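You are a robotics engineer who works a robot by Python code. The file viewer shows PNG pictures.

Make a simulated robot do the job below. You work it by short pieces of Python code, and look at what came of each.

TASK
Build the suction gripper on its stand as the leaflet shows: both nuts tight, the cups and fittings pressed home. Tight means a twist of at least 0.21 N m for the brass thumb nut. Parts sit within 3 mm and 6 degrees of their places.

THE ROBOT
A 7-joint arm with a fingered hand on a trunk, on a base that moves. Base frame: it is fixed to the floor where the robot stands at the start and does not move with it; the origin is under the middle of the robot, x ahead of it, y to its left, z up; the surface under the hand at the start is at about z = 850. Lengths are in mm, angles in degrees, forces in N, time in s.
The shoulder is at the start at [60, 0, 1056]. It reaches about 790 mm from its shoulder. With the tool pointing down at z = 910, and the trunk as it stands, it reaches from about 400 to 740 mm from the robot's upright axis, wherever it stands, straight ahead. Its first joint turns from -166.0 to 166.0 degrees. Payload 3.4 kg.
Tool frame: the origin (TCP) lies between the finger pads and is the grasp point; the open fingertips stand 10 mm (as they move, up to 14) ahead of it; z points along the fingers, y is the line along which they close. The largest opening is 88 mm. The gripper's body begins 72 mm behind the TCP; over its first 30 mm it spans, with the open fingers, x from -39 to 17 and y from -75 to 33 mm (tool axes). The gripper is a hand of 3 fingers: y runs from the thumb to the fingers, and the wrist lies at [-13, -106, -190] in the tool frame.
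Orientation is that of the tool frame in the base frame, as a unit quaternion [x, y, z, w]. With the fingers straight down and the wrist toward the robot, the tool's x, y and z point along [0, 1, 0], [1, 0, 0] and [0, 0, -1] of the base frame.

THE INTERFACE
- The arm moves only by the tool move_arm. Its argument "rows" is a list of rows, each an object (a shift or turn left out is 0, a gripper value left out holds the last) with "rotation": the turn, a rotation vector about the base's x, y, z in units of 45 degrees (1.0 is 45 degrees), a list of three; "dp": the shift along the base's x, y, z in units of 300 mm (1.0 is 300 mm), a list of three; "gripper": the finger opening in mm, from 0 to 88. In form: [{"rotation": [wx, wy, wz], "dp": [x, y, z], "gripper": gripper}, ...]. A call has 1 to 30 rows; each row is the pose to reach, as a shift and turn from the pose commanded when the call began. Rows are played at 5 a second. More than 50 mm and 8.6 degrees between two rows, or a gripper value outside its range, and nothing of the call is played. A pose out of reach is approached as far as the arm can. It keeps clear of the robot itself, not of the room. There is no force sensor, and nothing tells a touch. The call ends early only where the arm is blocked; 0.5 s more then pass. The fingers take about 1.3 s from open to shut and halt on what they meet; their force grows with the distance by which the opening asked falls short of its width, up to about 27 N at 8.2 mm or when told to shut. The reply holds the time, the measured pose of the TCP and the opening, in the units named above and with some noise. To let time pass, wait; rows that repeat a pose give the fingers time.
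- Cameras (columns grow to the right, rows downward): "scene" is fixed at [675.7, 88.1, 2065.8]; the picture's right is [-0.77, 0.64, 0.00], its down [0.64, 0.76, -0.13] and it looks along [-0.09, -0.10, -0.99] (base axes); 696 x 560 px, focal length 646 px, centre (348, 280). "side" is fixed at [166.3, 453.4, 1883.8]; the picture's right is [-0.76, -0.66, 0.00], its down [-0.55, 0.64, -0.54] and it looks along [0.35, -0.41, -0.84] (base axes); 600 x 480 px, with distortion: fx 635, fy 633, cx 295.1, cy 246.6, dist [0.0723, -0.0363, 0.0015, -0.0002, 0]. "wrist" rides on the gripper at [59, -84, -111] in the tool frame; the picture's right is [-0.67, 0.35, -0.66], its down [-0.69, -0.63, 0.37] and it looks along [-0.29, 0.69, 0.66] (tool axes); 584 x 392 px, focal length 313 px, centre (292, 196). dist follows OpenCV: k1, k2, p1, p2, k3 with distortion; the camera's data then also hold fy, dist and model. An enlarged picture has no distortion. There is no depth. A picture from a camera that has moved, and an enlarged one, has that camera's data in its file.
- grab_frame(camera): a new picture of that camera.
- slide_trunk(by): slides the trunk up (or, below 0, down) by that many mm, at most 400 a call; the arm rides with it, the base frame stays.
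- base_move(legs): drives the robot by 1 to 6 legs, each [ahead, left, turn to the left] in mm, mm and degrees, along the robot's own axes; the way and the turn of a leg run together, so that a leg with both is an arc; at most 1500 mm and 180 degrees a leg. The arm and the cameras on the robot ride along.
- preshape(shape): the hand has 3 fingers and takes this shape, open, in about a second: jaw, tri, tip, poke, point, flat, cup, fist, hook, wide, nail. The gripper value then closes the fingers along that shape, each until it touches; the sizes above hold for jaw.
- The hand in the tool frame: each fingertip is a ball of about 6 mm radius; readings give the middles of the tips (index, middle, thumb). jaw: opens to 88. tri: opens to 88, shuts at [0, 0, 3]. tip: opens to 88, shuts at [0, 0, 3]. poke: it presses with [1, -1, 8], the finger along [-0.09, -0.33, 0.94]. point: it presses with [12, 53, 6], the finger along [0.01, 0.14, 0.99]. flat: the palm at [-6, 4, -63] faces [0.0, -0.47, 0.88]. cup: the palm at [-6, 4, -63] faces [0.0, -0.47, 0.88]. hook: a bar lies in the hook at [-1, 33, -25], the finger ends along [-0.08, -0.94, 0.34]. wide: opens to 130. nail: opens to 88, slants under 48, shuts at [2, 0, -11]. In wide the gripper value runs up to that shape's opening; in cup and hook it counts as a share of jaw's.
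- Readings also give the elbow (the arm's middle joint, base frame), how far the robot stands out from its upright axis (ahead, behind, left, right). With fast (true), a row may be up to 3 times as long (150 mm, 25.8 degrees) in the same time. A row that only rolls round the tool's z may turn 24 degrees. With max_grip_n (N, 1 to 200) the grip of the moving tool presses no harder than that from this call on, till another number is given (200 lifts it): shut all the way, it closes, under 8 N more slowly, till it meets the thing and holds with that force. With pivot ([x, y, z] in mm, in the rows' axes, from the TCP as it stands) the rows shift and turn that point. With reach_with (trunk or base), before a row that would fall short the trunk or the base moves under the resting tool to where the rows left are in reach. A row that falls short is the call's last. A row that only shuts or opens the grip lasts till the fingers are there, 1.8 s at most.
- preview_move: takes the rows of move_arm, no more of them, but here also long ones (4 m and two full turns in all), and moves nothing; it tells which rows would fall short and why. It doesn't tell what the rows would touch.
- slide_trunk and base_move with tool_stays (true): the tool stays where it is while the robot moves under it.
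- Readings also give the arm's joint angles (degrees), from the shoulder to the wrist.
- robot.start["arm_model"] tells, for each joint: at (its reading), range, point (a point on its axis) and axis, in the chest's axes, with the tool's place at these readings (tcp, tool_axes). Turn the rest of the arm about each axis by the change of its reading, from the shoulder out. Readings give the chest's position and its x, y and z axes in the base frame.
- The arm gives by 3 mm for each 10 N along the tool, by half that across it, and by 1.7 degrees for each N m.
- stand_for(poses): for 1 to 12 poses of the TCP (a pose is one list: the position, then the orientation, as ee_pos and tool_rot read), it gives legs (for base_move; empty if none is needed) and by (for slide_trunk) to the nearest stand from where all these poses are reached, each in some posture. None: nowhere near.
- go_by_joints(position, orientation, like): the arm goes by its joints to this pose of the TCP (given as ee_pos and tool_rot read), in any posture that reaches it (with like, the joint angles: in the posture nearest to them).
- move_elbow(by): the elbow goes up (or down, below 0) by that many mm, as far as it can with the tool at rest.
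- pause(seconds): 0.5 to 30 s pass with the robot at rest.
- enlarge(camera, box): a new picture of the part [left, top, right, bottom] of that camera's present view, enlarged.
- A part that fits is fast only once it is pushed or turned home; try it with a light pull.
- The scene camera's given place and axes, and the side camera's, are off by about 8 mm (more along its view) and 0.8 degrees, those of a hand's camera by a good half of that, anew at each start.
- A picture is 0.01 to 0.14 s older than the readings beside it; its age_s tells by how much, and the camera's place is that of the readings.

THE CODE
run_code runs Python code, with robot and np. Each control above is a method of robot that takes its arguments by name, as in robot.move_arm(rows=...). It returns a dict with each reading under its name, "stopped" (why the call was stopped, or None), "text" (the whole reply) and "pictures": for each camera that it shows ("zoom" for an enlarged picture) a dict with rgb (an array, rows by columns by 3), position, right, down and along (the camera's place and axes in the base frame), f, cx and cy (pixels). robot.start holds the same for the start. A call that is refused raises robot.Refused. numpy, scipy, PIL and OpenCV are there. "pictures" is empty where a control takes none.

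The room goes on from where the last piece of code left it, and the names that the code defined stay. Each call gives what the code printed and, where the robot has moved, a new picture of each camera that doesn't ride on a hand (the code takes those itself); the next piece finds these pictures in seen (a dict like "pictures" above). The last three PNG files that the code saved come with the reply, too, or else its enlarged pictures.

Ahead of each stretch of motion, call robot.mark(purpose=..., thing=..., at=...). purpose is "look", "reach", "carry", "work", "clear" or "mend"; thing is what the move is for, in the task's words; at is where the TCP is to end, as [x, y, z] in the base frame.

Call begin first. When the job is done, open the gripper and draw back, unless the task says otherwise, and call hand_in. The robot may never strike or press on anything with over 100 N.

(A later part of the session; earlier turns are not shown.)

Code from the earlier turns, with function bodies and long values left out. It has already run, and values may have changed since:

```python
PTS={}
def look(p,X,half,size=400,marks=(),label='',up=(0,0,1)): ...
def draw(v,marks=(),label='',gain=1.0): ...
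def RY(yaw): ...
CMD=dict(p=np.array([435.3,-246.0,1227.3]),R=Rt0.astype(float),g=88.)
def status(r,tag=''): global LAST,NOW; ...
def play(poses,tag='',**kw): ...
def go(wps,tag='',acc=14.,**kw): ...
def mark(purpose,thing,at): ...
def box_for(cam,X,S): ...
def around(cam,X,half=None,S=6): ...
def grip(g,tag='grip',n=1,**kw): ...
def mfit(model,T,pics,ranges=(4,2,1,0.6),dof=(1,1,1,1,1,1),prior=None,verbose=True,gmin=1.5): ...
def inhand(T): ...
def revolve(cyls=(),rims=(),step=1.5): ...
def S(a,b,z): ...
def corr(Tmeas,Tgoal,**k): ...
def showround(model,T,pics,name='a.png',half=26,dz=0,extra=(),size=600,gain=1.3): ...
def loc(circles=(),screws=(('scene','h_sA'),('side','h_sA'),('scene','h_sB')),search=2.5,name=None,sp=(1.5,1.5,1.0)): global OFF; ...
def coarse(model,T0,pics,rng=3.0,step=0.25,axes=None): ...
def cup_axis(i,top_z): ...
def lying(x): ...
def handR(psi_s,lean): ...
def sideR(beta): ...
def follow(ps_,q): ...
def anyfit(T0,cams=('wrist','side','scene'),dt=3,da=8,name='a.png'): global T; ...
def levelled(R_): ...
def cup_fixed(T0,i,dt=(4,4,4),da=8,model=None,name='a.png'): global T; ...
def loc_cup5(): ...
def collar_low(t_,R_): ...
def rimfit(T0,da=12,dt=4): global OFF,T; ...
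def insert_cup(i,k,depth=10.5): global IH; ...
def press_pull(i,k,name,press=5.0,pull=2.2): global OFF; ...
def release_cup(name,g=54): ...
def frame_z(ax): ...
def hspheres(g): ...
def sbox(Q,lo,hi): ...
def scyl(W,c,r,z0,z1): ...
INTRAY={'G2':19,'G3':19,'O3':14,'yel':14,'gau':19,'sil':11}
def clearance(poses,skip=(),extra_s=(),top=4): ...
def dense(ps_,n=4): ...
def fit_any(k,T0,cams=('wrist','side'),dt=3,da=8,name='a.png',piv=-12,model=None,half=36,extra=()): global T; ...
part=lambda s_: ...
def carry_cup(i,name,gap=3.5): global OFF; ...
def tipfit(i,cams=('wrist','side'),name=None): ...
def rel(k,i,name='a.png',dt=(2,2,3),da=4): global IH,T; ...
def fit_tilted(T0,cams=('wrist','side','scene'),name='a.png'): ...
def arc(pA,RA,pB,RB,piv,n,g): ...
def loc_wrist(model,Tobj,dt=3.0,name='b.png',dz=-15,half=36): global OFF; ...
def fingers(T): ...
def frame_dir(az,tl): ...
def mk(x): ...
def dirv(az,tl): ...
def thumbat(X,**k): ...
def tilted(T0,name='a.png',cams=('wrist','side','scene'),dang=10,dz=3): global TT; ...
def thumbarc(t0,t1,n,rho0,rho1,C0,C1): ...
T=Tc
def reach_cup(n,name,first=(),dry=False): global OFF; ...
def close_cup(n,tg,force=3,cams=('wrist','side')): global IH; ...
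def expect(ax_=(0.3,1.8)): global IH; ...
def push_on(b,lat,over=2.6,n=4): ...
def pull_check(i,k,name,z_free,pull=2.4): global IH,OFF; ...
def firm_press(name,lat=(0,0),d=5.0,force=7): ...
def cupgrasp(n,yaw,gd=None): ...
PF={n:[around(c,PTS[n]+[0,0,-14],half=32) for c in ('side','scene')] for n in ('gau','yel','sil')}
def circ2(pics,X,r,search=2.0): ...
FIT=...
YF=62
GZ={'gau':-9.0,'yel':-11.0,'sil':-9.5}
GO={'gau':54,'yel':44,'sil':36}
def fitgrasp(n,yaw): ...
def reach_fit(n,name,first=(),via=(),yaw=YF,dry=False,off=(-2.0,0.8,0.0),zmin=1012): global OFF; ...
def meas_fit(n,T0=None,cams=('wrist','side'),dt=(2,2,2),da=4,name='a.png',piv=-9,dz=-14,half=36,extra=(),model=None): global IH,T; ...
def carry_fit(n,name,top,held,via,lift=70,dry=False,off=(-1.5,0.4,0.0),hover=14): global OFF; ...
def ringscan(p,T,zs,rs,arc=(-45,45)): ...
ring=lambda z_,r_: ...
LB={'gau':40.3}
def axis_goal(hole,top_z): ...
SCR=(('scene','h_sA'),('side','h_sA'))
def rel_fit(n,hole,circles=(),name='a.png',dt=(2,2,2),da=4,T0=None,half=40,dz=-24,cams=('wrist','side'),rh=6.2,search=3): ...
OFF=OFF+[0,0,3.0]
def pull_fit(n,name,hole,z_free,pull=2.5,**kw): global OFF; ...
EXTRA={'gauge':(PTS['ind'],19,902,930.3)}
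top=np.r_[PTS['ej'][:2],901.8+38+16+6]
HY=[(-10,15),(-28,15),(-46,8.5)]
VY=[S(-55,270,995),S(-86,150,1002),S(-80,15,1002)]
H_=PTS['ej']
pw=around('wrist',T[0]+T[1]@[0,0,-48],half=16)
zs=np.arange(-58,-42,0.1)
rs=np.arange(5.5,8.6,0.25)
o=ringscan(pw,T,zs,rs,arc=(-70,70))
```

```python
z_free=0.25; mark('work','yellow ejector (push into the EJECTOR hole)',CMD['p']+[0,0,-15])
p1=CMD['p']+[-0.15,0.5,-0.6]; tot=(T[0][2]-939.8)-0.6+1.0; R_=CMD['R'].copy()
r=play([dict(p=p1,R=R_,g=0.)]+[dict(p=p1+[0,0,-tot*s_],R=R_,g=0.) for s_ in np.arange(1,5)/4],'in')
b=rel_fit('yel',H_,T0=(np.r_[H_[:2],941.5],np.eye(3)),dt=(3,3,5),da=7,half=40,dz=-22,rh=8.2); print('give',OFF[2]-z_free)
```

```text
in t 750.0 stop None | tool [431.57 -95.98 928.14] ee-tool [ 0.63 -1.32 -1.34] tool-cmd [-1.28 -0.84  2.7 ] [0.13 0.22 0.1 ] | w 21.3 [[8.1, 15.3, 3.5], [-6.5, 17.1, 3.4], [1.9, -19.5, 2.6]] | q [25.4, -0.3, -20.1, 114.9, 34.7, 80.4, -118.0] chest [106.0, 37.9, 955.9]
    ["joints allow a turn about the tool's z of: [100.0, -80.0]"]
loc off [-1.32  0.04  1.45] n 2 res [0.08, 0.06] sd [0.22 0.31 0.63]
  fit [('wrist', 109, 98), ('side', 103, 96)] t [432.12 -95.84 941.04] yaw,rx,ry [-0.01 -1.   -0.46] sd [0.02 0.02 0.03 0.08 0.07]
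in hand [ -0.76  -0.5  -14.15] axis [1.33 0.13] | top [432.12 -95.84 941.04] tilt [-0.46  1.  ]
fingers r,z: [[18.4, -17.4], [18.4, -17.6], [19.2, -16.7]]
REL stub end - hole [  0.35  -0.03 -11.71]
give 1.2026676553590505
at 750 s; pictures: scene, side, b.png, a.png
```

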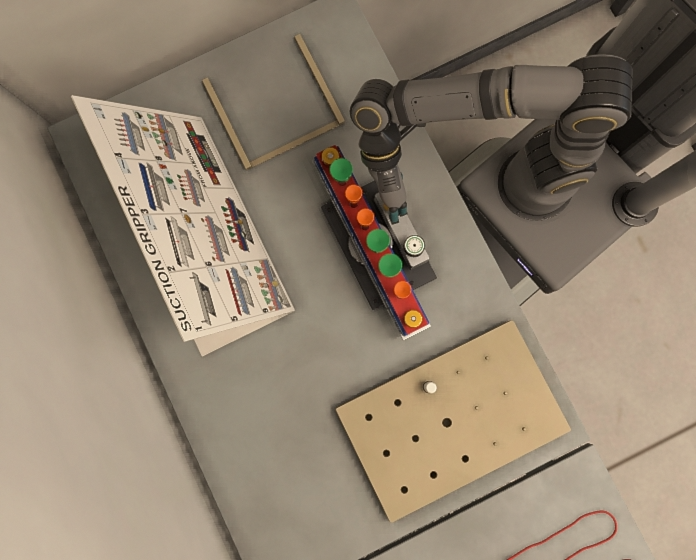

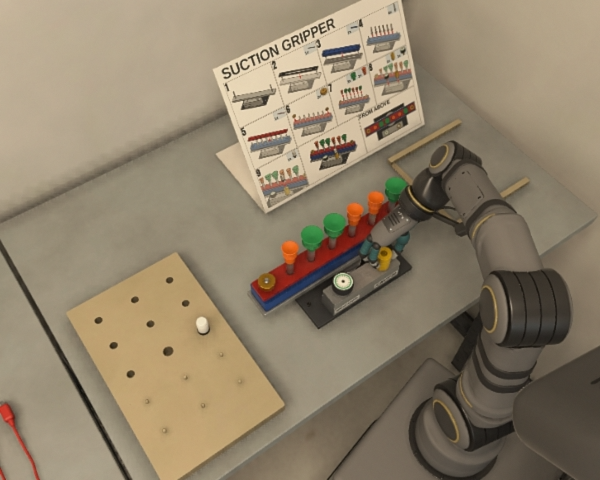

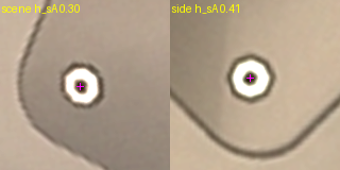

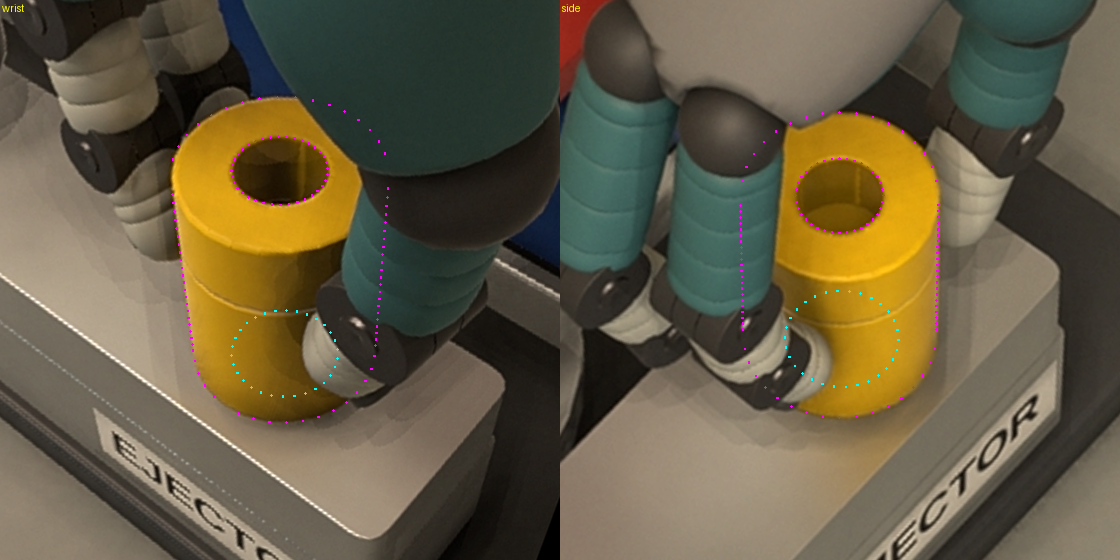

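```python
firm_press('yellow ejector',lat=(0,-0.5),d=5.6,force=14); OFF=OFF+[0,0,3.0]
b=rel_fit('yel',H_,T0=(np.r_[H_[:2],940.2],np.eye(3)),dt=(2,2,3),da=4,half=40,dz=-22,rh=8.2); print('give',OFF[2]-z_free)
```

```text
press t 750.7 stop None | tool [430.63 -96.57 924.66] ee-tool [ 1.07 -0.43 -1.46] tool-cmd [-2.21 -0.93  4.82] [0.12 0.2  0.07] | w 21.3 [[8.1, 15.3, 3.5], [-7.1, 16.6, 3.2], [-0.2, -17.8, 1.7]] | q [25.4, 0.0, -20.2, 115.1, 35.0, 80.0, -118.5] chest [104.9, 40.1, 956.1]
    ["joints allow a turn about the tool's z of: [290.0, -80.0]"]
loc off [-2.04 -0.22  4.5 ] n 2 res [0.01, 0.02] sd [0.22 0.31 0.63]
  fit [('wrist', 109, 98), ('side', 108, 104)] t [432.23 -96.68 940.08] yaw,rx,ry [-0.   -0.22 -0.01] sd [0.02 0.02 0.03 0.07 0.07]
in hand [ -1.53  -0.2  -15.74] axis [ 0.54 -0.36] | top [432.23 -96.68 940.08] tilt [-0.01  0.22]
fingers r,z: [[18.2, -19.2], [17.5, -19.1], [17.8, -17.3]]
REL stub end - hole [  0.06  -0.16 -12.68]
give 4.253322192753558
at 751 s; pictures: scene, side, b.png, a.png
```

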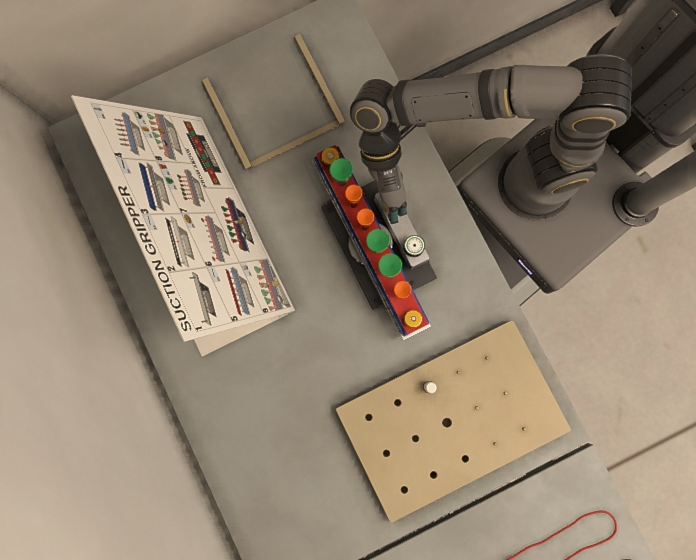

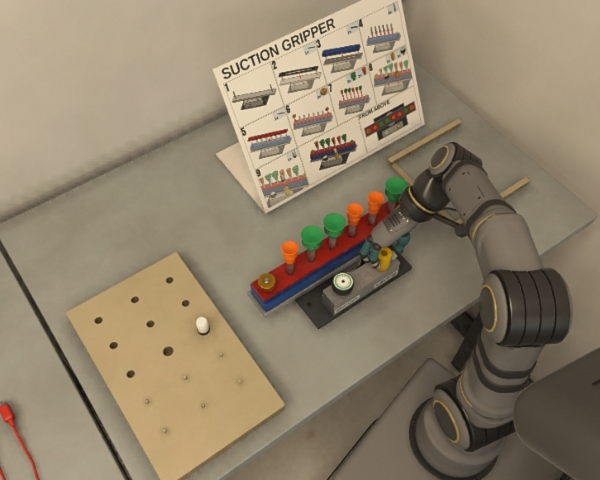

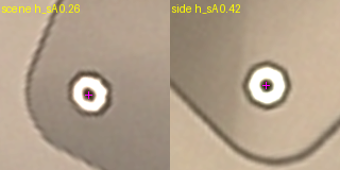

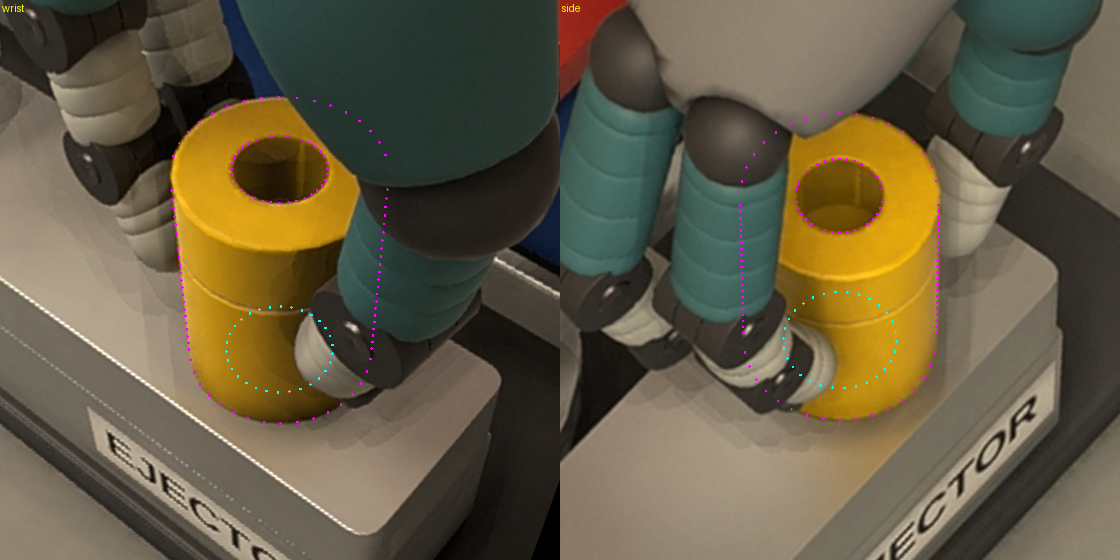

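```python
b=pull_fit('yel','yellow ejector',H_,z_free,pull=3.2,half=40,dz=-22,rh=8.2)
print(box_for('wrist',PTS['ind'],6)[1])
if box_for('wrist',PTS['ind'],6)[1]:
    pg=around('wrist',PTS['ind']+[0,0,10],half=30); draw(look(pg,PTS['ind']+[0,0,10],28,640),[('circ',PTS['ind'],9.0)],'',1.5).save('c.png')
```

```text
pull t 751.7 stop None | tool [431.32 -98.   926.94] ee-tool [ 0.68  1.   -0.54] tool-cmd [-1.52 -2.36 -0.36] [0.05 0.31 0.19] | w 20.0 [[8.1, 13.6, 3.1], [-7.1, 16.6, 3.2], [1.2, -18.5, 2.0]] | q [25.4, -0.3, -20.1, 114.9, 34.7, 80.4, -118.0] chest [105.3, 38.7, 954.4]
    ["joints allow a turn about the tool's z of: [100.0, -80.0]"]
loc off [-1.41 -0.16 -1.49] n 2 res [0.07, 0.06] sd [0.22 0.31 0.63]
  fit [('wrist', 108, 99), ('side', 111, 100)] t [432.33 -96.84 939.88] yaw,rx,ry [-0.   -0.26 -0.07] sd [0.03 0.02 0.03 0.07 0.07]
in hand [ -1.15  -0.66 -14.07] axis [ 0.68 -0.45] | top [432.33 -96.84 939.88] tilt [-0.07  0.26]
fingers r,z: [[17.0, -17.2], [18.1, -17.5], [18.1, -15.9]]
REL stub end - hole [  0.21  -0.36 -12.88]
PULL 6 N, rose -0.20
True
at 752 s; pictures: scene, side, b.png, a.png, c.png
```

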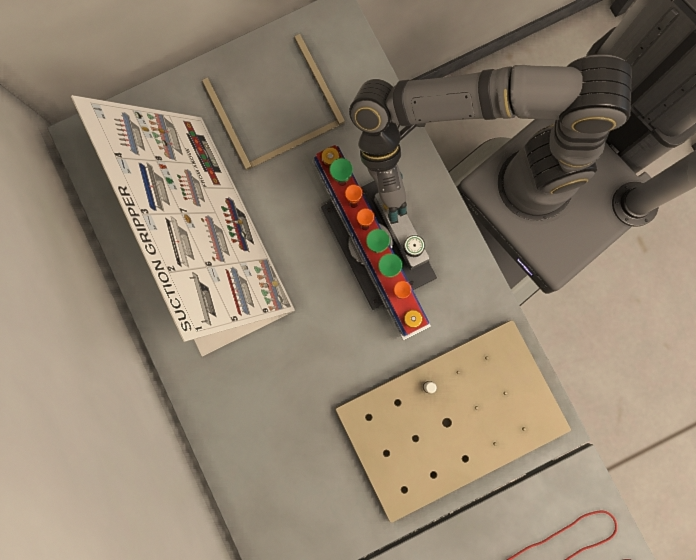

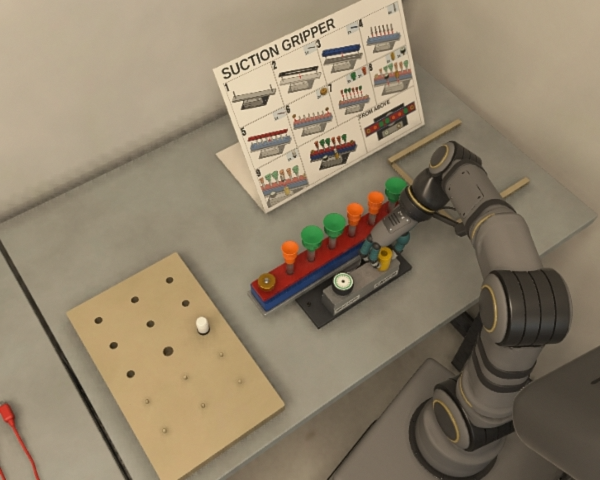

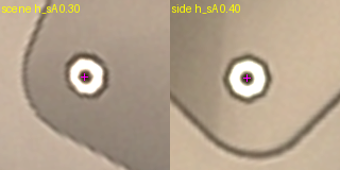

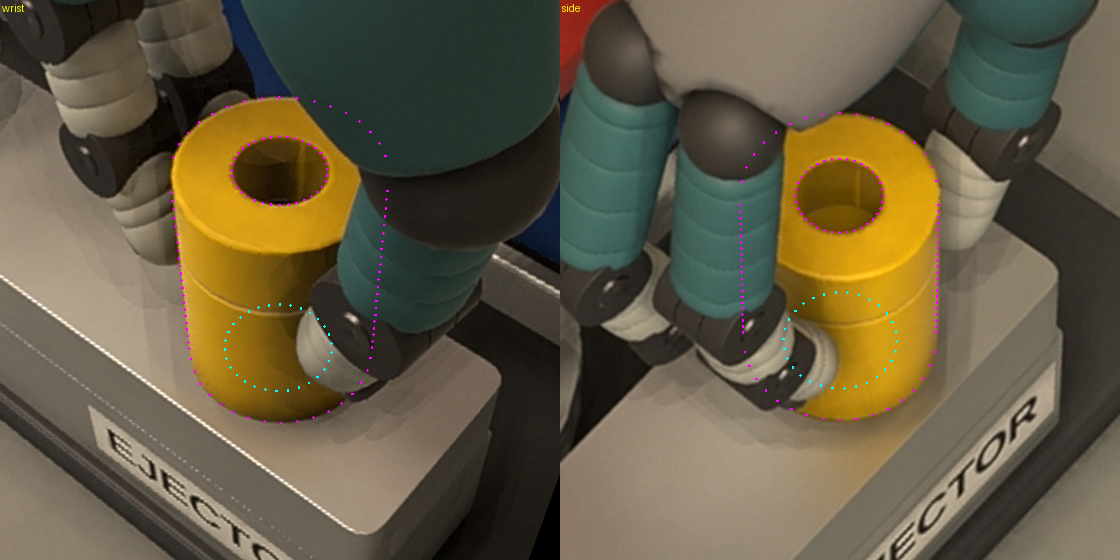

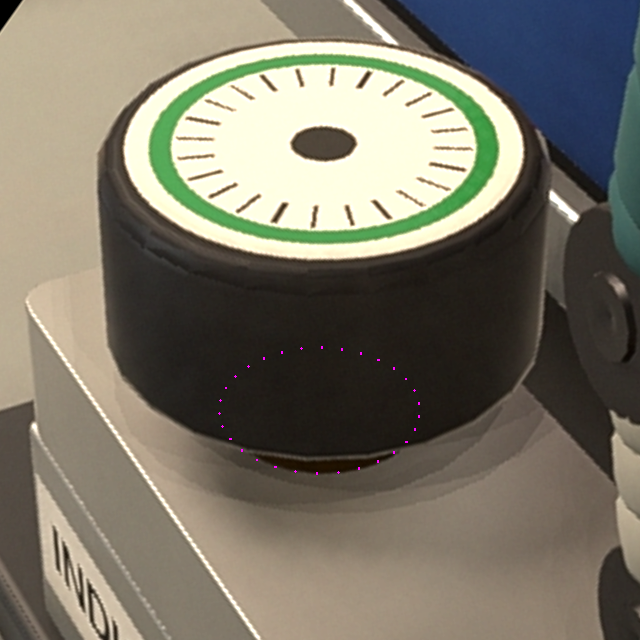

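```python
EXTRA['ejector']=(PTS['ej'],14,902,940); GZ['sil']=-10.0; GO['sil']=38
first=[dict(p=CMD['p']+[-2,0,44],R=CMD['R'],g=44,v=22,r=14)]
via=[dict(p=S(-82,60,972),R=RY(YF),g=38,v=42,r=40),dict(p=S(-84,185,970),R=RY(YF),g=38,v=42,r=45),dict(p=S(-45,268,966),R=RY(YF),g=38,v=42,r=40)]
g_keep=CMD['g']; CMD['g']=44; reach_fit('sil','silencer',first=first,via=via,dry=True,off=(-2.4,1.2,0.2)); CMD['g']=g_keep
```

```text
20 rows; every row is in reach
clear: [((7.0, 'tt', 0), 'ejector'), ((8.3, 'tt', 73), 'sil'), ((13.4, 'mP', 0), 'bar'), ((15.0, 'it', 79), 'tray'), ((18.5, 'mt', 0), 'block'), ((22.0, 'col', 0), 'cup6')]
at 752 s; pictures: scene, side
```

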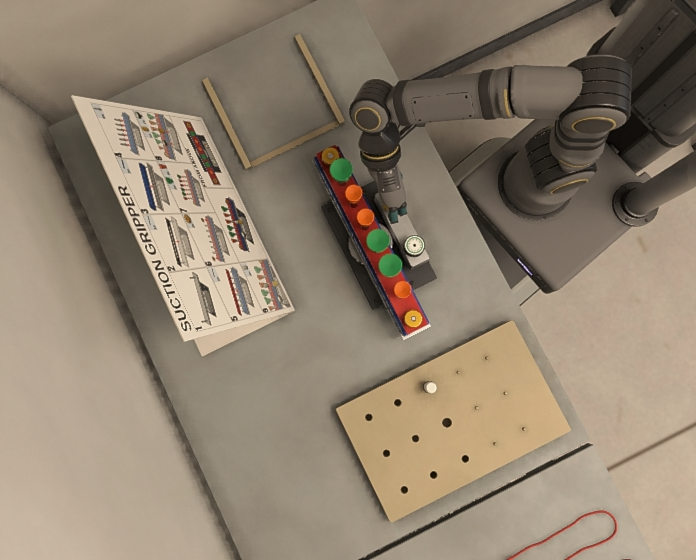

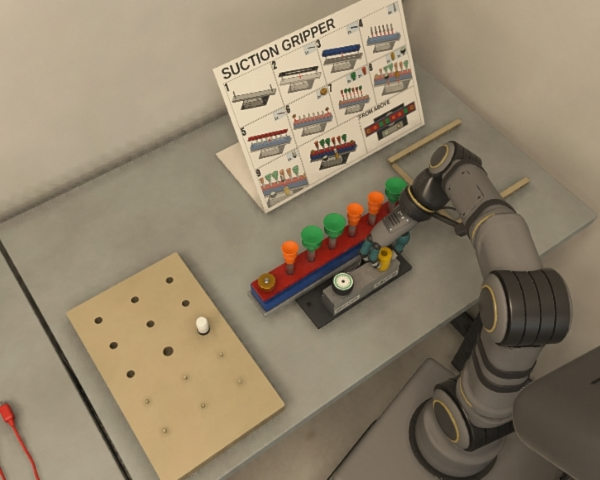

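```python
mark('clear','yellow ejector',CMD['p']+[0,0,44]); grip(44,'open')
tg=reach_fit('sil','silencer',first=first,via=via,off=(-2.4,1.2,0.2))
```

```text
open t 753.1 stop None | tool [431.68 -96.33 929.58] ee-tool [ 1.32 -0.47 -2.48] tool-cmd [-1.16 -0.69  2.28] [-0.03  0.37  0.21] | w 42.6 [[6.5, 28.5, 3.0], [-8.4, 26.0, 2.8], [0.1, -28.8, 2.5]] | q [25.3, -0.3, -20.1, 114.8, 34.7, 80.5, -117.8] chest [105.3, 39.0, 954.6]
    ["joints allow a turn about the tool's z of: [100.0, -80.0]"]
20 rows; every row is in reach
clear: [((7.0, 'tt', 0), 'ejector'), ((8.3, 'tt', 73), 'sil'), ((13.4, 'mP', 0), 'bar'), ((15.0, 'it', 79), 'tray'), ((18.5, 'mt', 0), 'block'), ((22.0, 'col', 0), 'cup6')]
to sil t 757.6 stop None | tool [592.52 196.46 896.93] ee-tool [1.28 1.04 0.17] tool-cmd [-1.51 -1.54 -0.87] [0.35 0.41 0.13] | w 38.1 [[7.1, 25.2, 2.5], [-7.8, 24.7, 2.9], [-0.4, -25.1, 2.2]] | q [6.5, 16.2, 16.8, 101.5, 35.8, 45.6, -74.8] chest [106.3, 40.0, 956.3]
    ["joints allow a turn about the tool's z of: [30.0, -90.0]"]
  fit [('wrist', 72, 66)] t [591.82 198.19 907.53] yaw,rx,ry [ 0.   -0.01  0.01] sd [0.16 0.09 0.26]
off [-1.39  1.91 -2.33] in hand [-0.55 -0.78 -9.54] axis [0.53 0.12]
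tool-tg [ 1.01  0.71 -2.53]
at 758 s; pictures: scene, side, a.png
```

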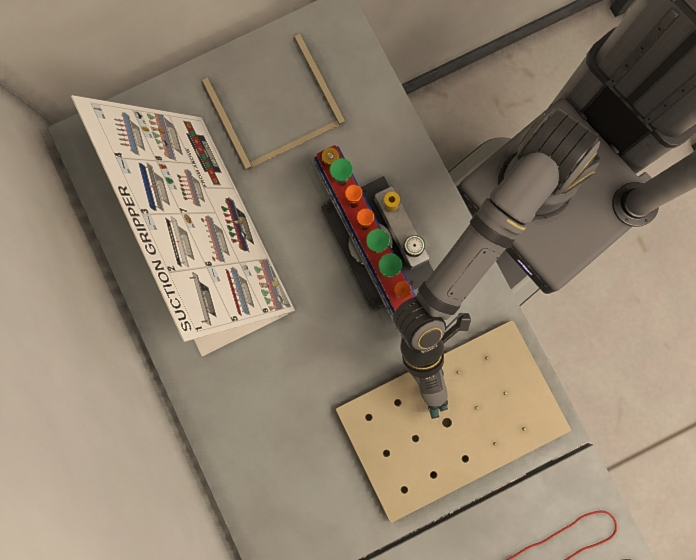

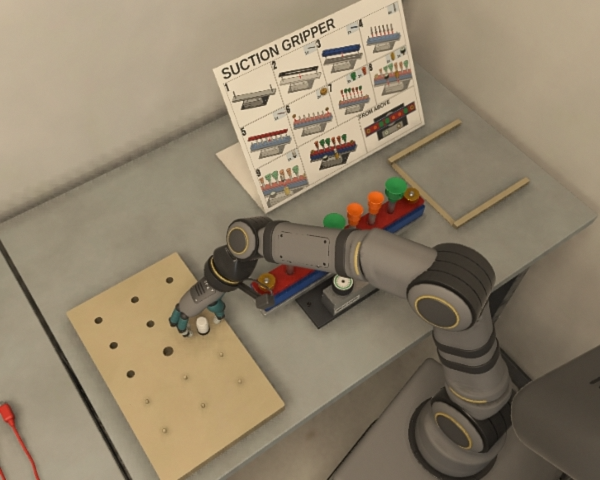

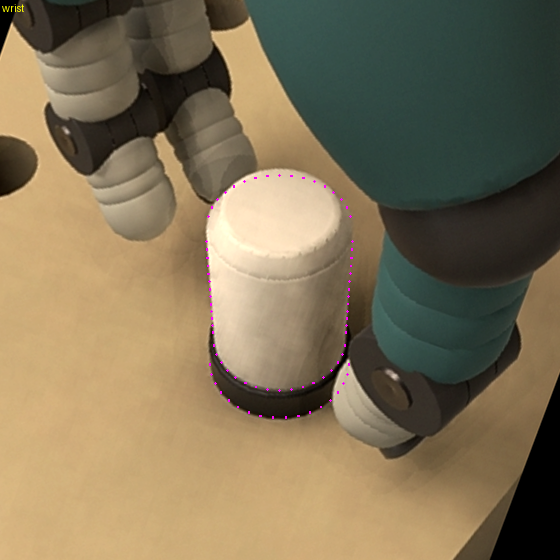

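```python
OFF=np.array([-2.0,1.2,-0.5]); loc([],screws=SCR,search=2.5,sp=(1,1,1),name='b.png')
T_=(PTS['sil'].copy(),np.eye(3)); zs=np.arange(-3,7,0.1); rs=np.arange(6.5,10.5,0.1)
o=sum(ringscan(p,T_,zs,rs,arc=(110,250)) for p in PF['sil']); j=np.unravel_index(o.argmax(),o.shape); print('far',zs[j[0]],rs[j[1]])
mb=revolve(cyls=[(-23,-3,10.0)],rims=[(-25.1,10.02,(-80,80)),(-31,10.85,(-85,85))])
pw=around('wrist',PTS['sil']+[0,0,-14],half=30); Tw=mfit(mb,coarse(mb,T_,[pw],rng=3),[pw],ranges=(1,0.6),dof=(1,1,1,0,0,0),prior=lambda t,R:(t-T_[0])/0.5,gmin=0.3); print(Tw[0]-T_[0])
ow=ringscan(pw,Tw,zs,rs,arc=(120,240)); on=ringscan(pw,Tw,zs,rs,arc=(-70,70))
print('wrist far',[(round(float(rs[j]),1),round(float(zs[ow[:,j].argmax()]),1),round(float(ow[:,j].max()),1)) for j in range(0,40,4)])
print('wrist near',[(round(float(rs[j]),1),round(float(zs[on[:,j].argmax()]),1),round(float(on[:,j].max()),1)) for j in range(0,40,4)])
for p in PF['sil']:
    o=ringscan(p,T_,zs,rs,arc=(120,240)); print(p['cam'],[(round(float(rs[j]),1),round(float(zs[o[:,j].argmax()]),1),round(float(o[:,j].max()),1)) for j in range(0,40,4)])
print(inhand(Tw)[0])
```

```text
loc off [-1.95  1.2  -0.6 ] n 2 res [0.07, 0.06] sd [0.23 0.22 0.56]
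far -0.8999999999999981 9.899999999999988
  fit [('wrist', 59, 58)] t [592.98 198.58 905.42] yaw,rx,ry [-0.  0.  0.] sd [0.16 0.09 0.27]
[ 0.15 -0.32  0.42]
wrist far [(6.5, 4.3, 11.2), (6.9, 3.9, 11.7), (7.3, 3.5, 12.1), (7.7, 3.0, 12.5), (8.1, 2.6, 12.7), (8.5, 2.1, 12.5), (8.9, 1.7, 11.8), (9.3, 1.2, 10.8), (9.7, 0.8, 9.7), (10.1, 0.5, 8.8)]
wrist near [(6.5, 0.1, 5.6), (6.9, 0.6, 5.6), (7.3, 1.0, 5.6), (7.7, 1.5, 5.8), (8.1, 2.0, 6.0), (8.5, 2.5, 6.0), (8.9, 3.1, 5.5), (9.3, -1.1, 5.0), (9.7, -0.6, 5.2), (10.1, 0.0, 5.2)]
side [(6.5, 6.3, 9.0), (6.9, 5.5, 9.2), (7.3, 4.7, 9.4), (7.7, 3.8, 9.5), (8.1, 3.0, 9.7), (8.5, 2.1, 9.6), (8.9, 1.2, 9.5), (9.3, 0.4, 9.2), (9.7, -0.5, 8.8), (10.1, -1.4, 8.5)]
scene [(6.5, 6.9, 2.9), (6.9, 5.6, 3.4), (7.3, 1.9, 3.4), (7.7, 6.9, 3.6), (8.1, 3.7, 3.7), (8.5, 6.9, 5.1), (8.9, 6.9, 8.8), (9.3, 4.8, 9.6), (9.7, 1.1, 9.7), (10.1, -2.5, 9.6)]
[-1.01 -0.11 -8.23]
at 758 s; pictures: b.png
```

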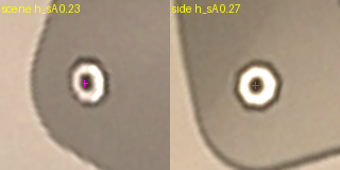

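```python
FIT['sil']=revolve(cyls=[(-23,-2,10.0)],rims=[(-25.1,10.02,(-80,80)),(-31,10.85,(-85,85)),(2.6,8.25,(130,230))])
r=grip(0,'close',max_grip_n=3)
loc([],screws=SCR,search=2.5,sp=(1,1,1)); pics=meas_fit('sil',(PTS['sil'].copy(),np.eye(3)),piv=-11,dz=-14,half=30); print(T[0]-PTS['sil'])
INTRAY.pop('sil'); LB['sil']=41.0
HE=np.r_[PTS['ej'][:2],939.8]
top=HE+[0,0,31+12+7]; HS=[(-6,11),(-24,12),(-37,6.5)]
VS=[S(-50,265,985),S(-86,160,998),S(-80,15,1006)]
carry_fit('sil','silencer',top,HS,VS,lift=70,dry=True,hover=14)
```

```text
close t 759.3 stop None | tool [593.67 198.25 896.66] ee-tool [-0.57 -0.35  0.64] tool-cmd [-0.37  0.26 -1.14] [0.3  0.49 0.13] | w 15.2 [[6.6, 11.2, 2.8], [-6.9, 12.4, 3.7], [1.3, -16.4, 2.6]] | q [6.5, 16.3, 16.8, 101.3, 35.8, 45.6, -74.7] chest [106.3, 40.0, 956.3]
    ["joints allow a turn about the tool's z of: [30.0, -90.0]"]
loc off [-1.9   1.13 -0.55] n 1 res [0.01] sd [0.49 0.37 0.89]
  fit [('wrist', 71, 67), ('side', 71, 61)] t [592.5  197.82 905.3 ] yaw,rx,ry [0.   0.27 0.6 ] sd [0.07 0.05 0.07 0.15 0.15]
in hand [-0.86 -0.98 -8.06] axis [-0.09  0.08] | top [592.5  197.82 905.3 ] tilt [ 0.6  -0.27]
fingers r,z: [[14.3, -10.9], [14.7, -11.7], [15.6, -10.7]]
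[-0.33 -1.08  0.3 ]
18 rows; every row is in reach
clear: [((6.3, 'held', 57), 'ejector'), ((26.9, 'held', 57), 'bar'), ((29.9, 'held', 35), 'gauge'), ((30.0, 'mP', 57), 'cup4'), ((30.8, 'mP', 44), 'cup3'), ((36.0, 'held', 0), 'tray'), ((39.2, 'mD', 57), 'stem4')]
at 759 s; pictures: scene, side, a.png
```

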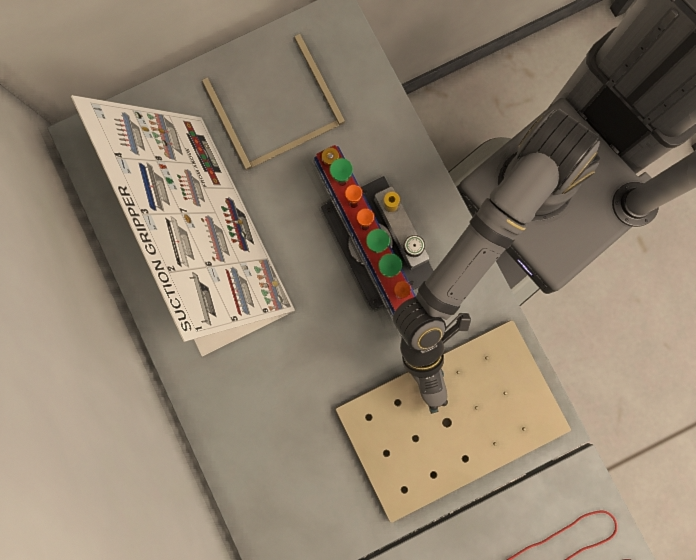

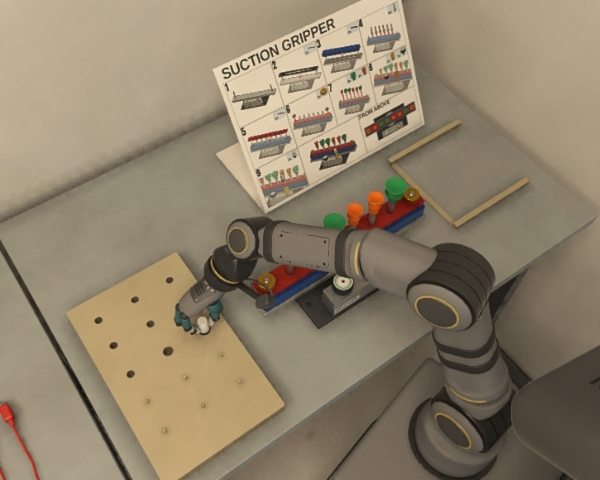

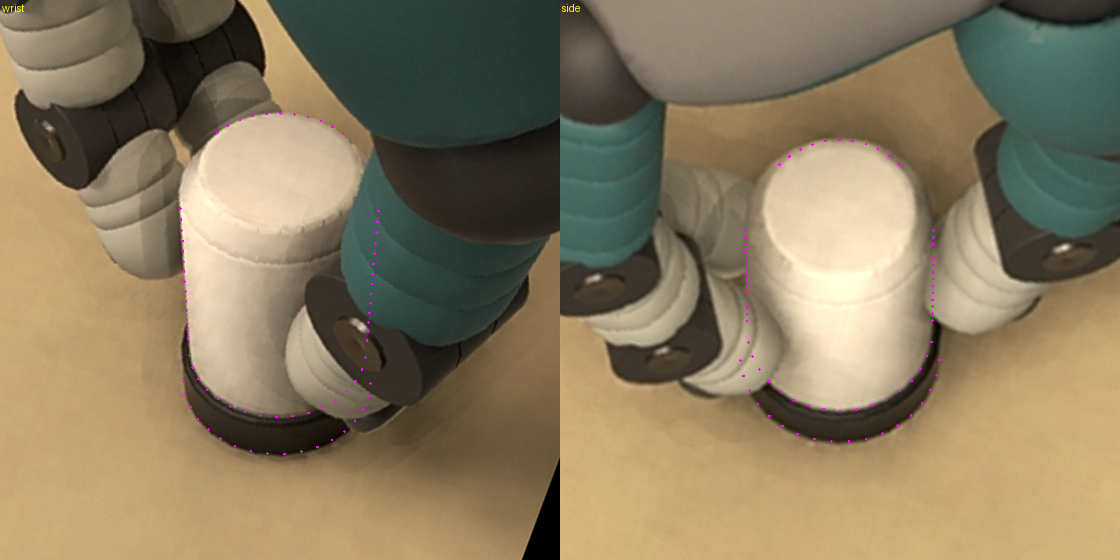

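```python
r=carry_fit('sil','silencer',top,HS,VS,lift=70,hover=14,off=(-1.5,-0.3,0.4))
loc([],screws=SCR,search=3,sp=(2,2,2))
def hole_now(name=None):
    """the ejector's top in the present frame"""
    m=revolve(cyls=[(-34,-2,13.95)],rims=[(0,6.15,(-75,75)),(-0.3,13.9,(-85,85)),(-38,13.9,(-70,70))]); pics=[around(c,HE+[0,0,-14],half=34) for c in ('wrist','side')]
    T1=coarse(m,(HE.copy(),np.eye(3)),pics,rng=1.5); T1=mfit(m,T1,pics,ranges=(0.8,0.6,0.5),dof=(1,1,1,0,0,0),gmin=0.3,prior=lambda t,R:(t-HE)/1.0)
    if name: showround(m,T1,pics,name,half=30,dz=-8,size=560)
    print('ejector top',T1[0]-HE); return T1[0]
pics=meas_fit('sil',dt=(3,3,3),da=6,piv=-11,dz=-26,half=36,extra=[('circ',HE,6.15,(0,255,255))]); Hn=hole_now('b.png')
print('REL',T[0]+T[1]@[0,0,-LB['sil']]-Hn)
pw=around('wrist',T[0]+T[1]@[0,0,-38],half=16)
zs=np.arange(-47,-36,0.1); rs=np.arange(4,6.6,0.25); o=ringscan(pw,T,zs,rs,arc=(-60,60))
print([(float(r_),round(float(zs[o[:,j].argmax()]),1),round(float(o[:,j].max()),1)) for j,r_ in enumerate(rs)])
draw(look(pw,T[0]+T[1]@[0,0,-42],16,600),[],'',1.6).save('c.png')
```

```text
18 rows; every row is in reach
clear: [((6.3, 'held', 57), 'ejector'), ((26.9, 'held', 57), 'bar'), ((29.9, 'held', 35), 'gauge'), ((30.0, 'mP', 57), 'cup4'), ((30.8, 'mP', 44), 'cup3'), ((36.4, 'held', 0), 'tray'), ((39.2, 'mD', 57), 'stem4')]
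carry t 763.5 stop None | tool [431.99 -95.62 983.3 ] ee-tool [ 1.21 -0.58 -1.1 ] tool-cmd [-1.41 -0.48  1.96] [0.38 0.51 0.2 ] | w 14.8 [[6.6, 11.2, 2.8], [-6.9, 12.4, 3.7], [1.3, -16.4, 2.6]] | q [24.1, -2.9, -20.9, 107.6, 34.1, 88.4, -111.9] chest [105.9, 39.6, 956.3]
    ["joints allow a turn about the tool's z of: [80.0, -80.0]"]
loc off [-0.59  0.65  0.08] n 2 res [0.03, 0.0] sd [0.22 0.31 0.59]
  fit [('wrist', 71, 59), ('side', 73, 65)] t [433.5  -96.13 989.6 ] yaw,rx,ry [0.01 1.05 2.7 ] sd [0.05 0.05 0.04 0.15 0.15]
in hand [-1.3  -1.11 -8.2 ] axis [-2.33  0.51] | top [433.5  -96.13 989.6 ] tilt [ 2.7  -1.04]
fingers r,z: [[14.5, -11.2], [14.9, -11.5], [15.3, -11.0]]
  fit [('wrist', 91, 86), ('side', 91, 75)] t [432.37 -96.89 940.24] yaw,rx,ry [-0.  0.  0.] sd [0.02 0.02 0.05]
ejector top [ 0.2  -0.19  0.44]
REL [-0.81  1.51  8.41]
[(4.0, -41.9, 11.0), (4.25, -41.5, 11.0), (4.5, -41.2, 10.9), (4.75, -40.8, 11.0), (5.0, -40.4, 11.2), (5.25, -40.1, 11.3), (5.5, -39.7, 11.3), (5.75, -39.3, 11.3), (6.0, -38.9, 11.1), (6.25, -38.5, 11.0), (6.5, -38.2, 10.9)]
at 764 s; pictures: scene, side, a.png, b.png, c.png
```

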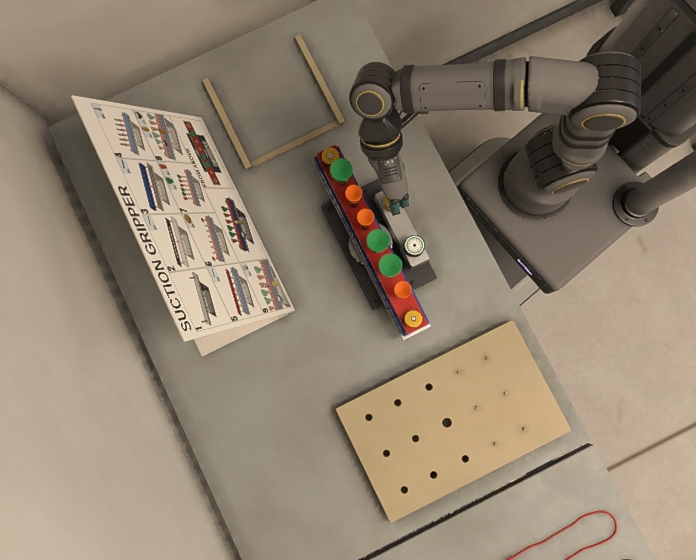

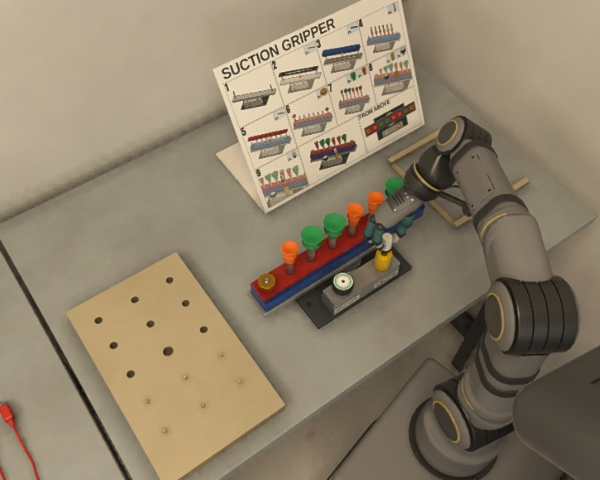

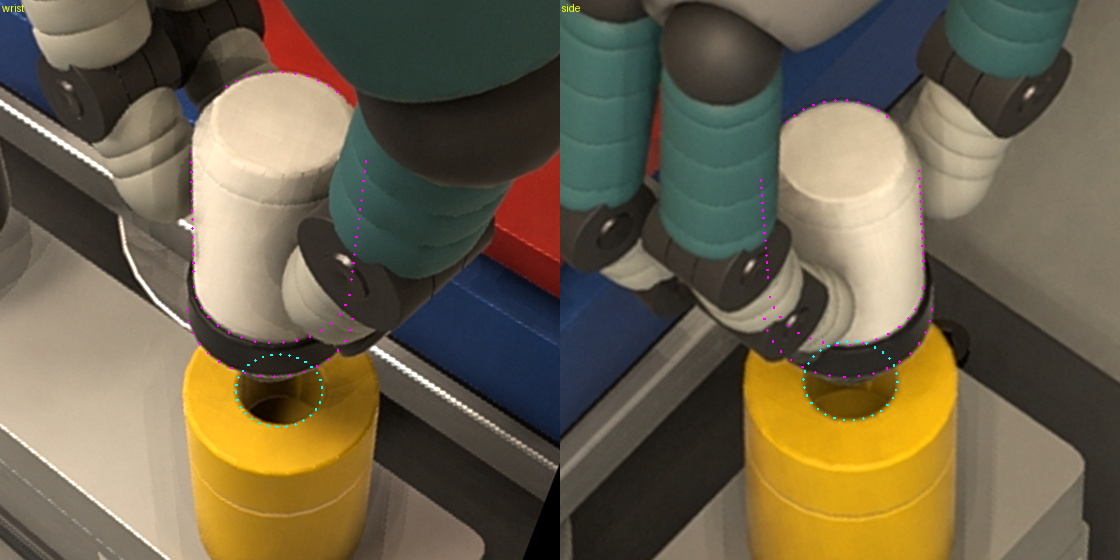

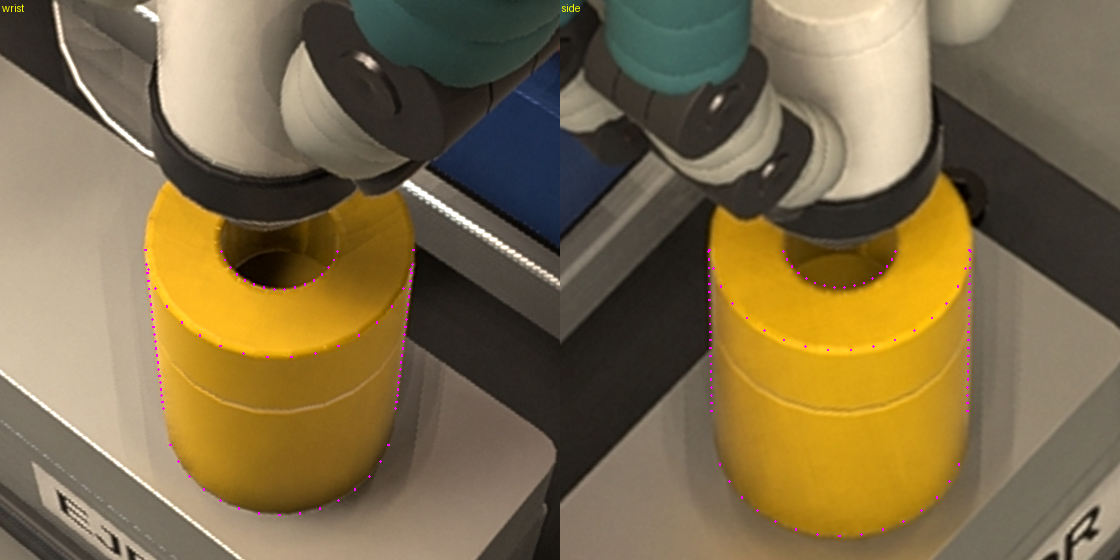

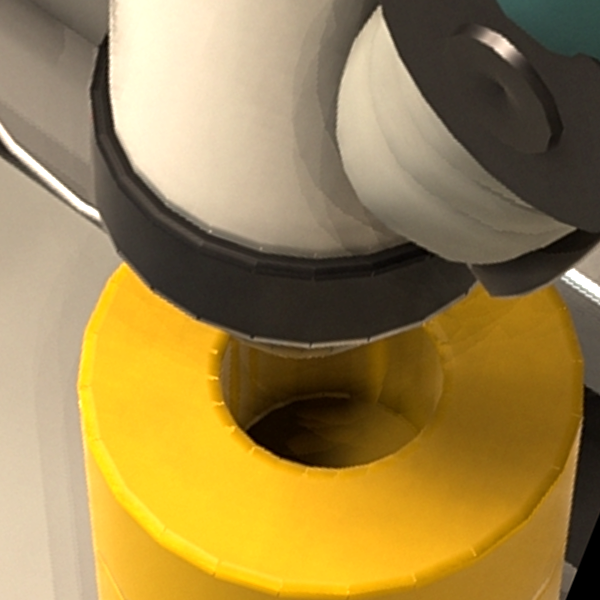

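```python
Tg=axis_goal(Hn,Hn[2]+LB['sil']+2.2)
r=go([corr(T,(Tg[0]+[0,0,3.5],Tg[1]),g=0,v=5,r=1.2),corr(T,Tg,g=0,v=3)],'align')
def rel_sil(T0=None,dt=(2,2,2),da=4):
    global Hn
    loc([],screws=SCR,search=3,sp=(2,2,2.5)); meas_fit('sil',T0=T0,dt=dt,da=da,piv=-11,dz=-22,half=34); Hn=hole_now()
    b=T[0]+T[1]@[0,0,-LB['sil']]-Hn; print('REL stub end - hole',b); return b
b=rel_sil()
```

```text
align t 764.9 stop None | tool [431.76 -97.23 976.8 ] ee-tool [ 0.84 -0.17  0.1 ] tool-cmd [-0.9  -1.19  1.63] [0.23 0.18 0.12] | w 14.8 [[6.6, 11.2, 2.8], [-6.9, 12.4, 3.7], [1.3, -16.4, 2.6]] | q [24.4, -4.8, -21.3, 110.5, 34.7, 85.5, -114.8] chest [105.9, 39.6, 956.3]
    ["joints allow a turn about the tool's z of: [70.0, -80.0]"]
loc off [-0.59  0.14  1.08] n 2 res [0.05, 0.06] sd [0.22 0.32 0.61]
  fit [('wrist', 68, 60), ('side', 68, 63)] t [432.43 -97.35 984.41] yaw,rx,ry [-0.06 -0.35  0.02] sd [0.05 0.04 0.04 0.14 0.14]
in hand [-1.37 -1.04 -8.12] axis [-2.55  0.86] | top [432.43 -97.35 984.41] tilt [0.02 0.35]
fingers r,z: [[14.5, -11.1], [14.9, -11.4], [15.4, -11.1]]
  fit [('wrist', 91, 88), ('side', 91, 75)] t [432.3  -96.85 940.25] yaw,rx,ry [-0.  0.  0.] sd [0.02 0.02 0.05]
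ejector top [ 0.13 -0.14  0.45]
REL stub end - hole [ 0.11 -0.76  3.16]
at 765 s; pictures: scene, side, a.png
```

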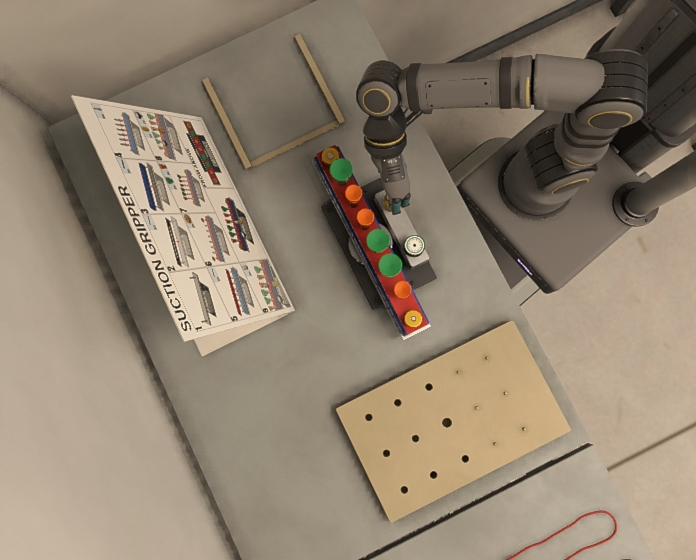

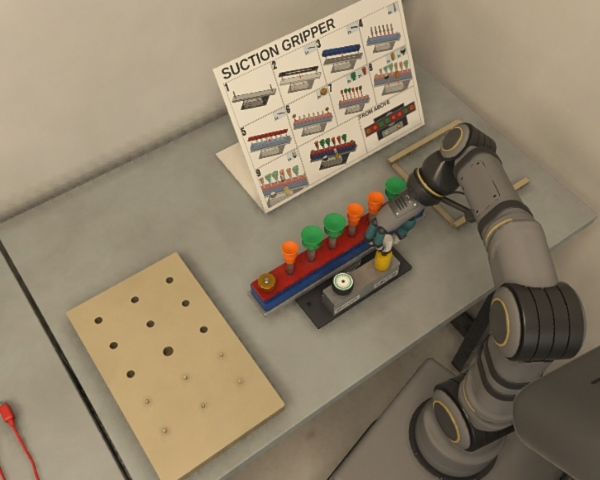

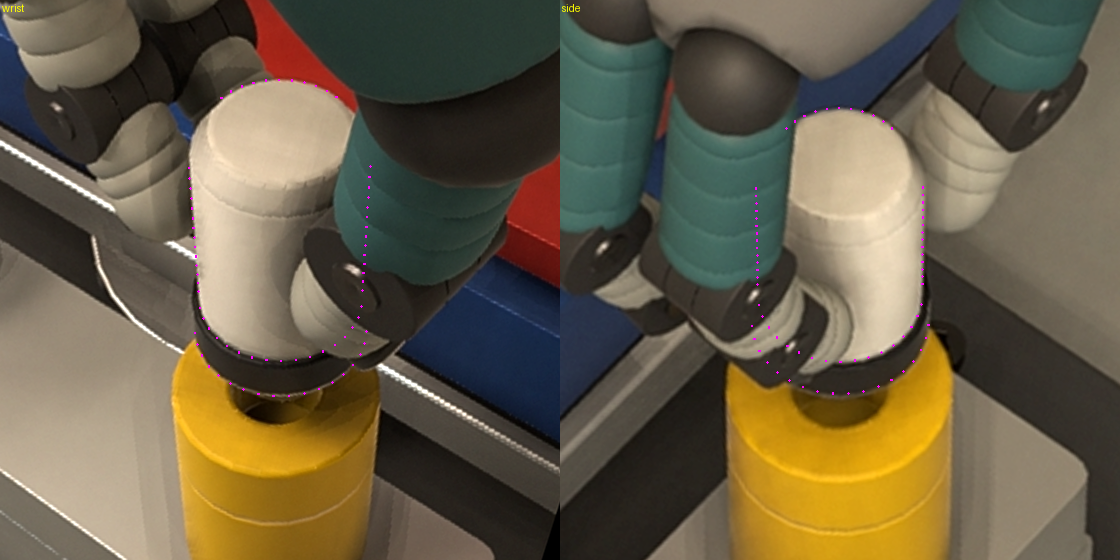

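```python
z_free=0.8; mark('work','silencer (push into the ejector)',CMD['p']+[0,0,-14])
p1=CMD['p']+[-0.1,0.65,-1.4]; tot=b[2]-1.4+10+1.3; R_=CMD['R'].copy()
r=play([dict(p=p1,R=R_,g=0.)]+[dict(p=p1+[0,0,-tot*s_],R=R_,g=0.) for s_ in np.arange(1,5)/4],'in')
tp=NOW['tips']; sunk=(tp[0,1]+tp[1,1])/2-tp[2,1]<25.5; print('sunk',sunk)
if sunk and 5<tp[0,1] and 6<tp[1,1] and tp[2,1]<-9.5 and abs(tp[0,1]-tp[1,1])<5 and (NOW['p']-CMD['p'])[2]<5:
    firm_press('silencer',d=4.6,force=7); OFF=OFF+[0,0,3.0]
b=rel_sil(T0=(Hn+[0,0,32.],np.eye(3)),dt=(3,3,5),da=8); print('give',OFF[2]-z_free)
```

```text
in t 766.3 stop None | tool [431.38 -96.13 962.8 ] ee-tool [ 0.72 -0.27 -1.  ] tool-cmd [-1.19 -0.73  2.09] [ 0.2   0.28 -0.02] | w 14.6 [[6.6, 11.2, 2.8], [-6.8, 11.7, 4.6], [0.3, -16.2, 1.9]] | q [24.4, -4.3, -21.4, 112.7, 35.0, 83.4, -116.5] chest [105.8, 39.7, 956.4]
    ["joints allow a turn about the tool's z of: [70.0, -80.0]"]
sunk False
loc off [-1.2   0.36  1.85] n 2 res [0.04, 0.04] sd [0.22 0.31 0.62]
  fit [('wrist', 71, 66), ('side', 66, 58)] t [432.12 -96.48 971.78] yaw,rx,ry [-0.   -0.32  0.01] sd [0.05 0.04 0.04 0.13 0.13]
in hand [-1.77 -0.85 -9.15] axis [-2.48  0.76] | top [432.12 -96.48 971.78] tilt [0.01 0.32]
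fingers r,z: [[14.5, -12.1], [13.9, -13.4], [15.3, -11.3]]
  fit [('wrist', 80, 68), ('side', 82, 74)] t [432.18 -96.8  940.27] yaw,rx,ry [-0.  0.  0.] sd [0.02 0.02 0.06]
ejector top [ 0.   -0.09  0.47]
REL stub end - hole [-0.07  0.09 -9.49]
give 1.0502706933388708
at 766 s; pictures: scene, side, a.png
```

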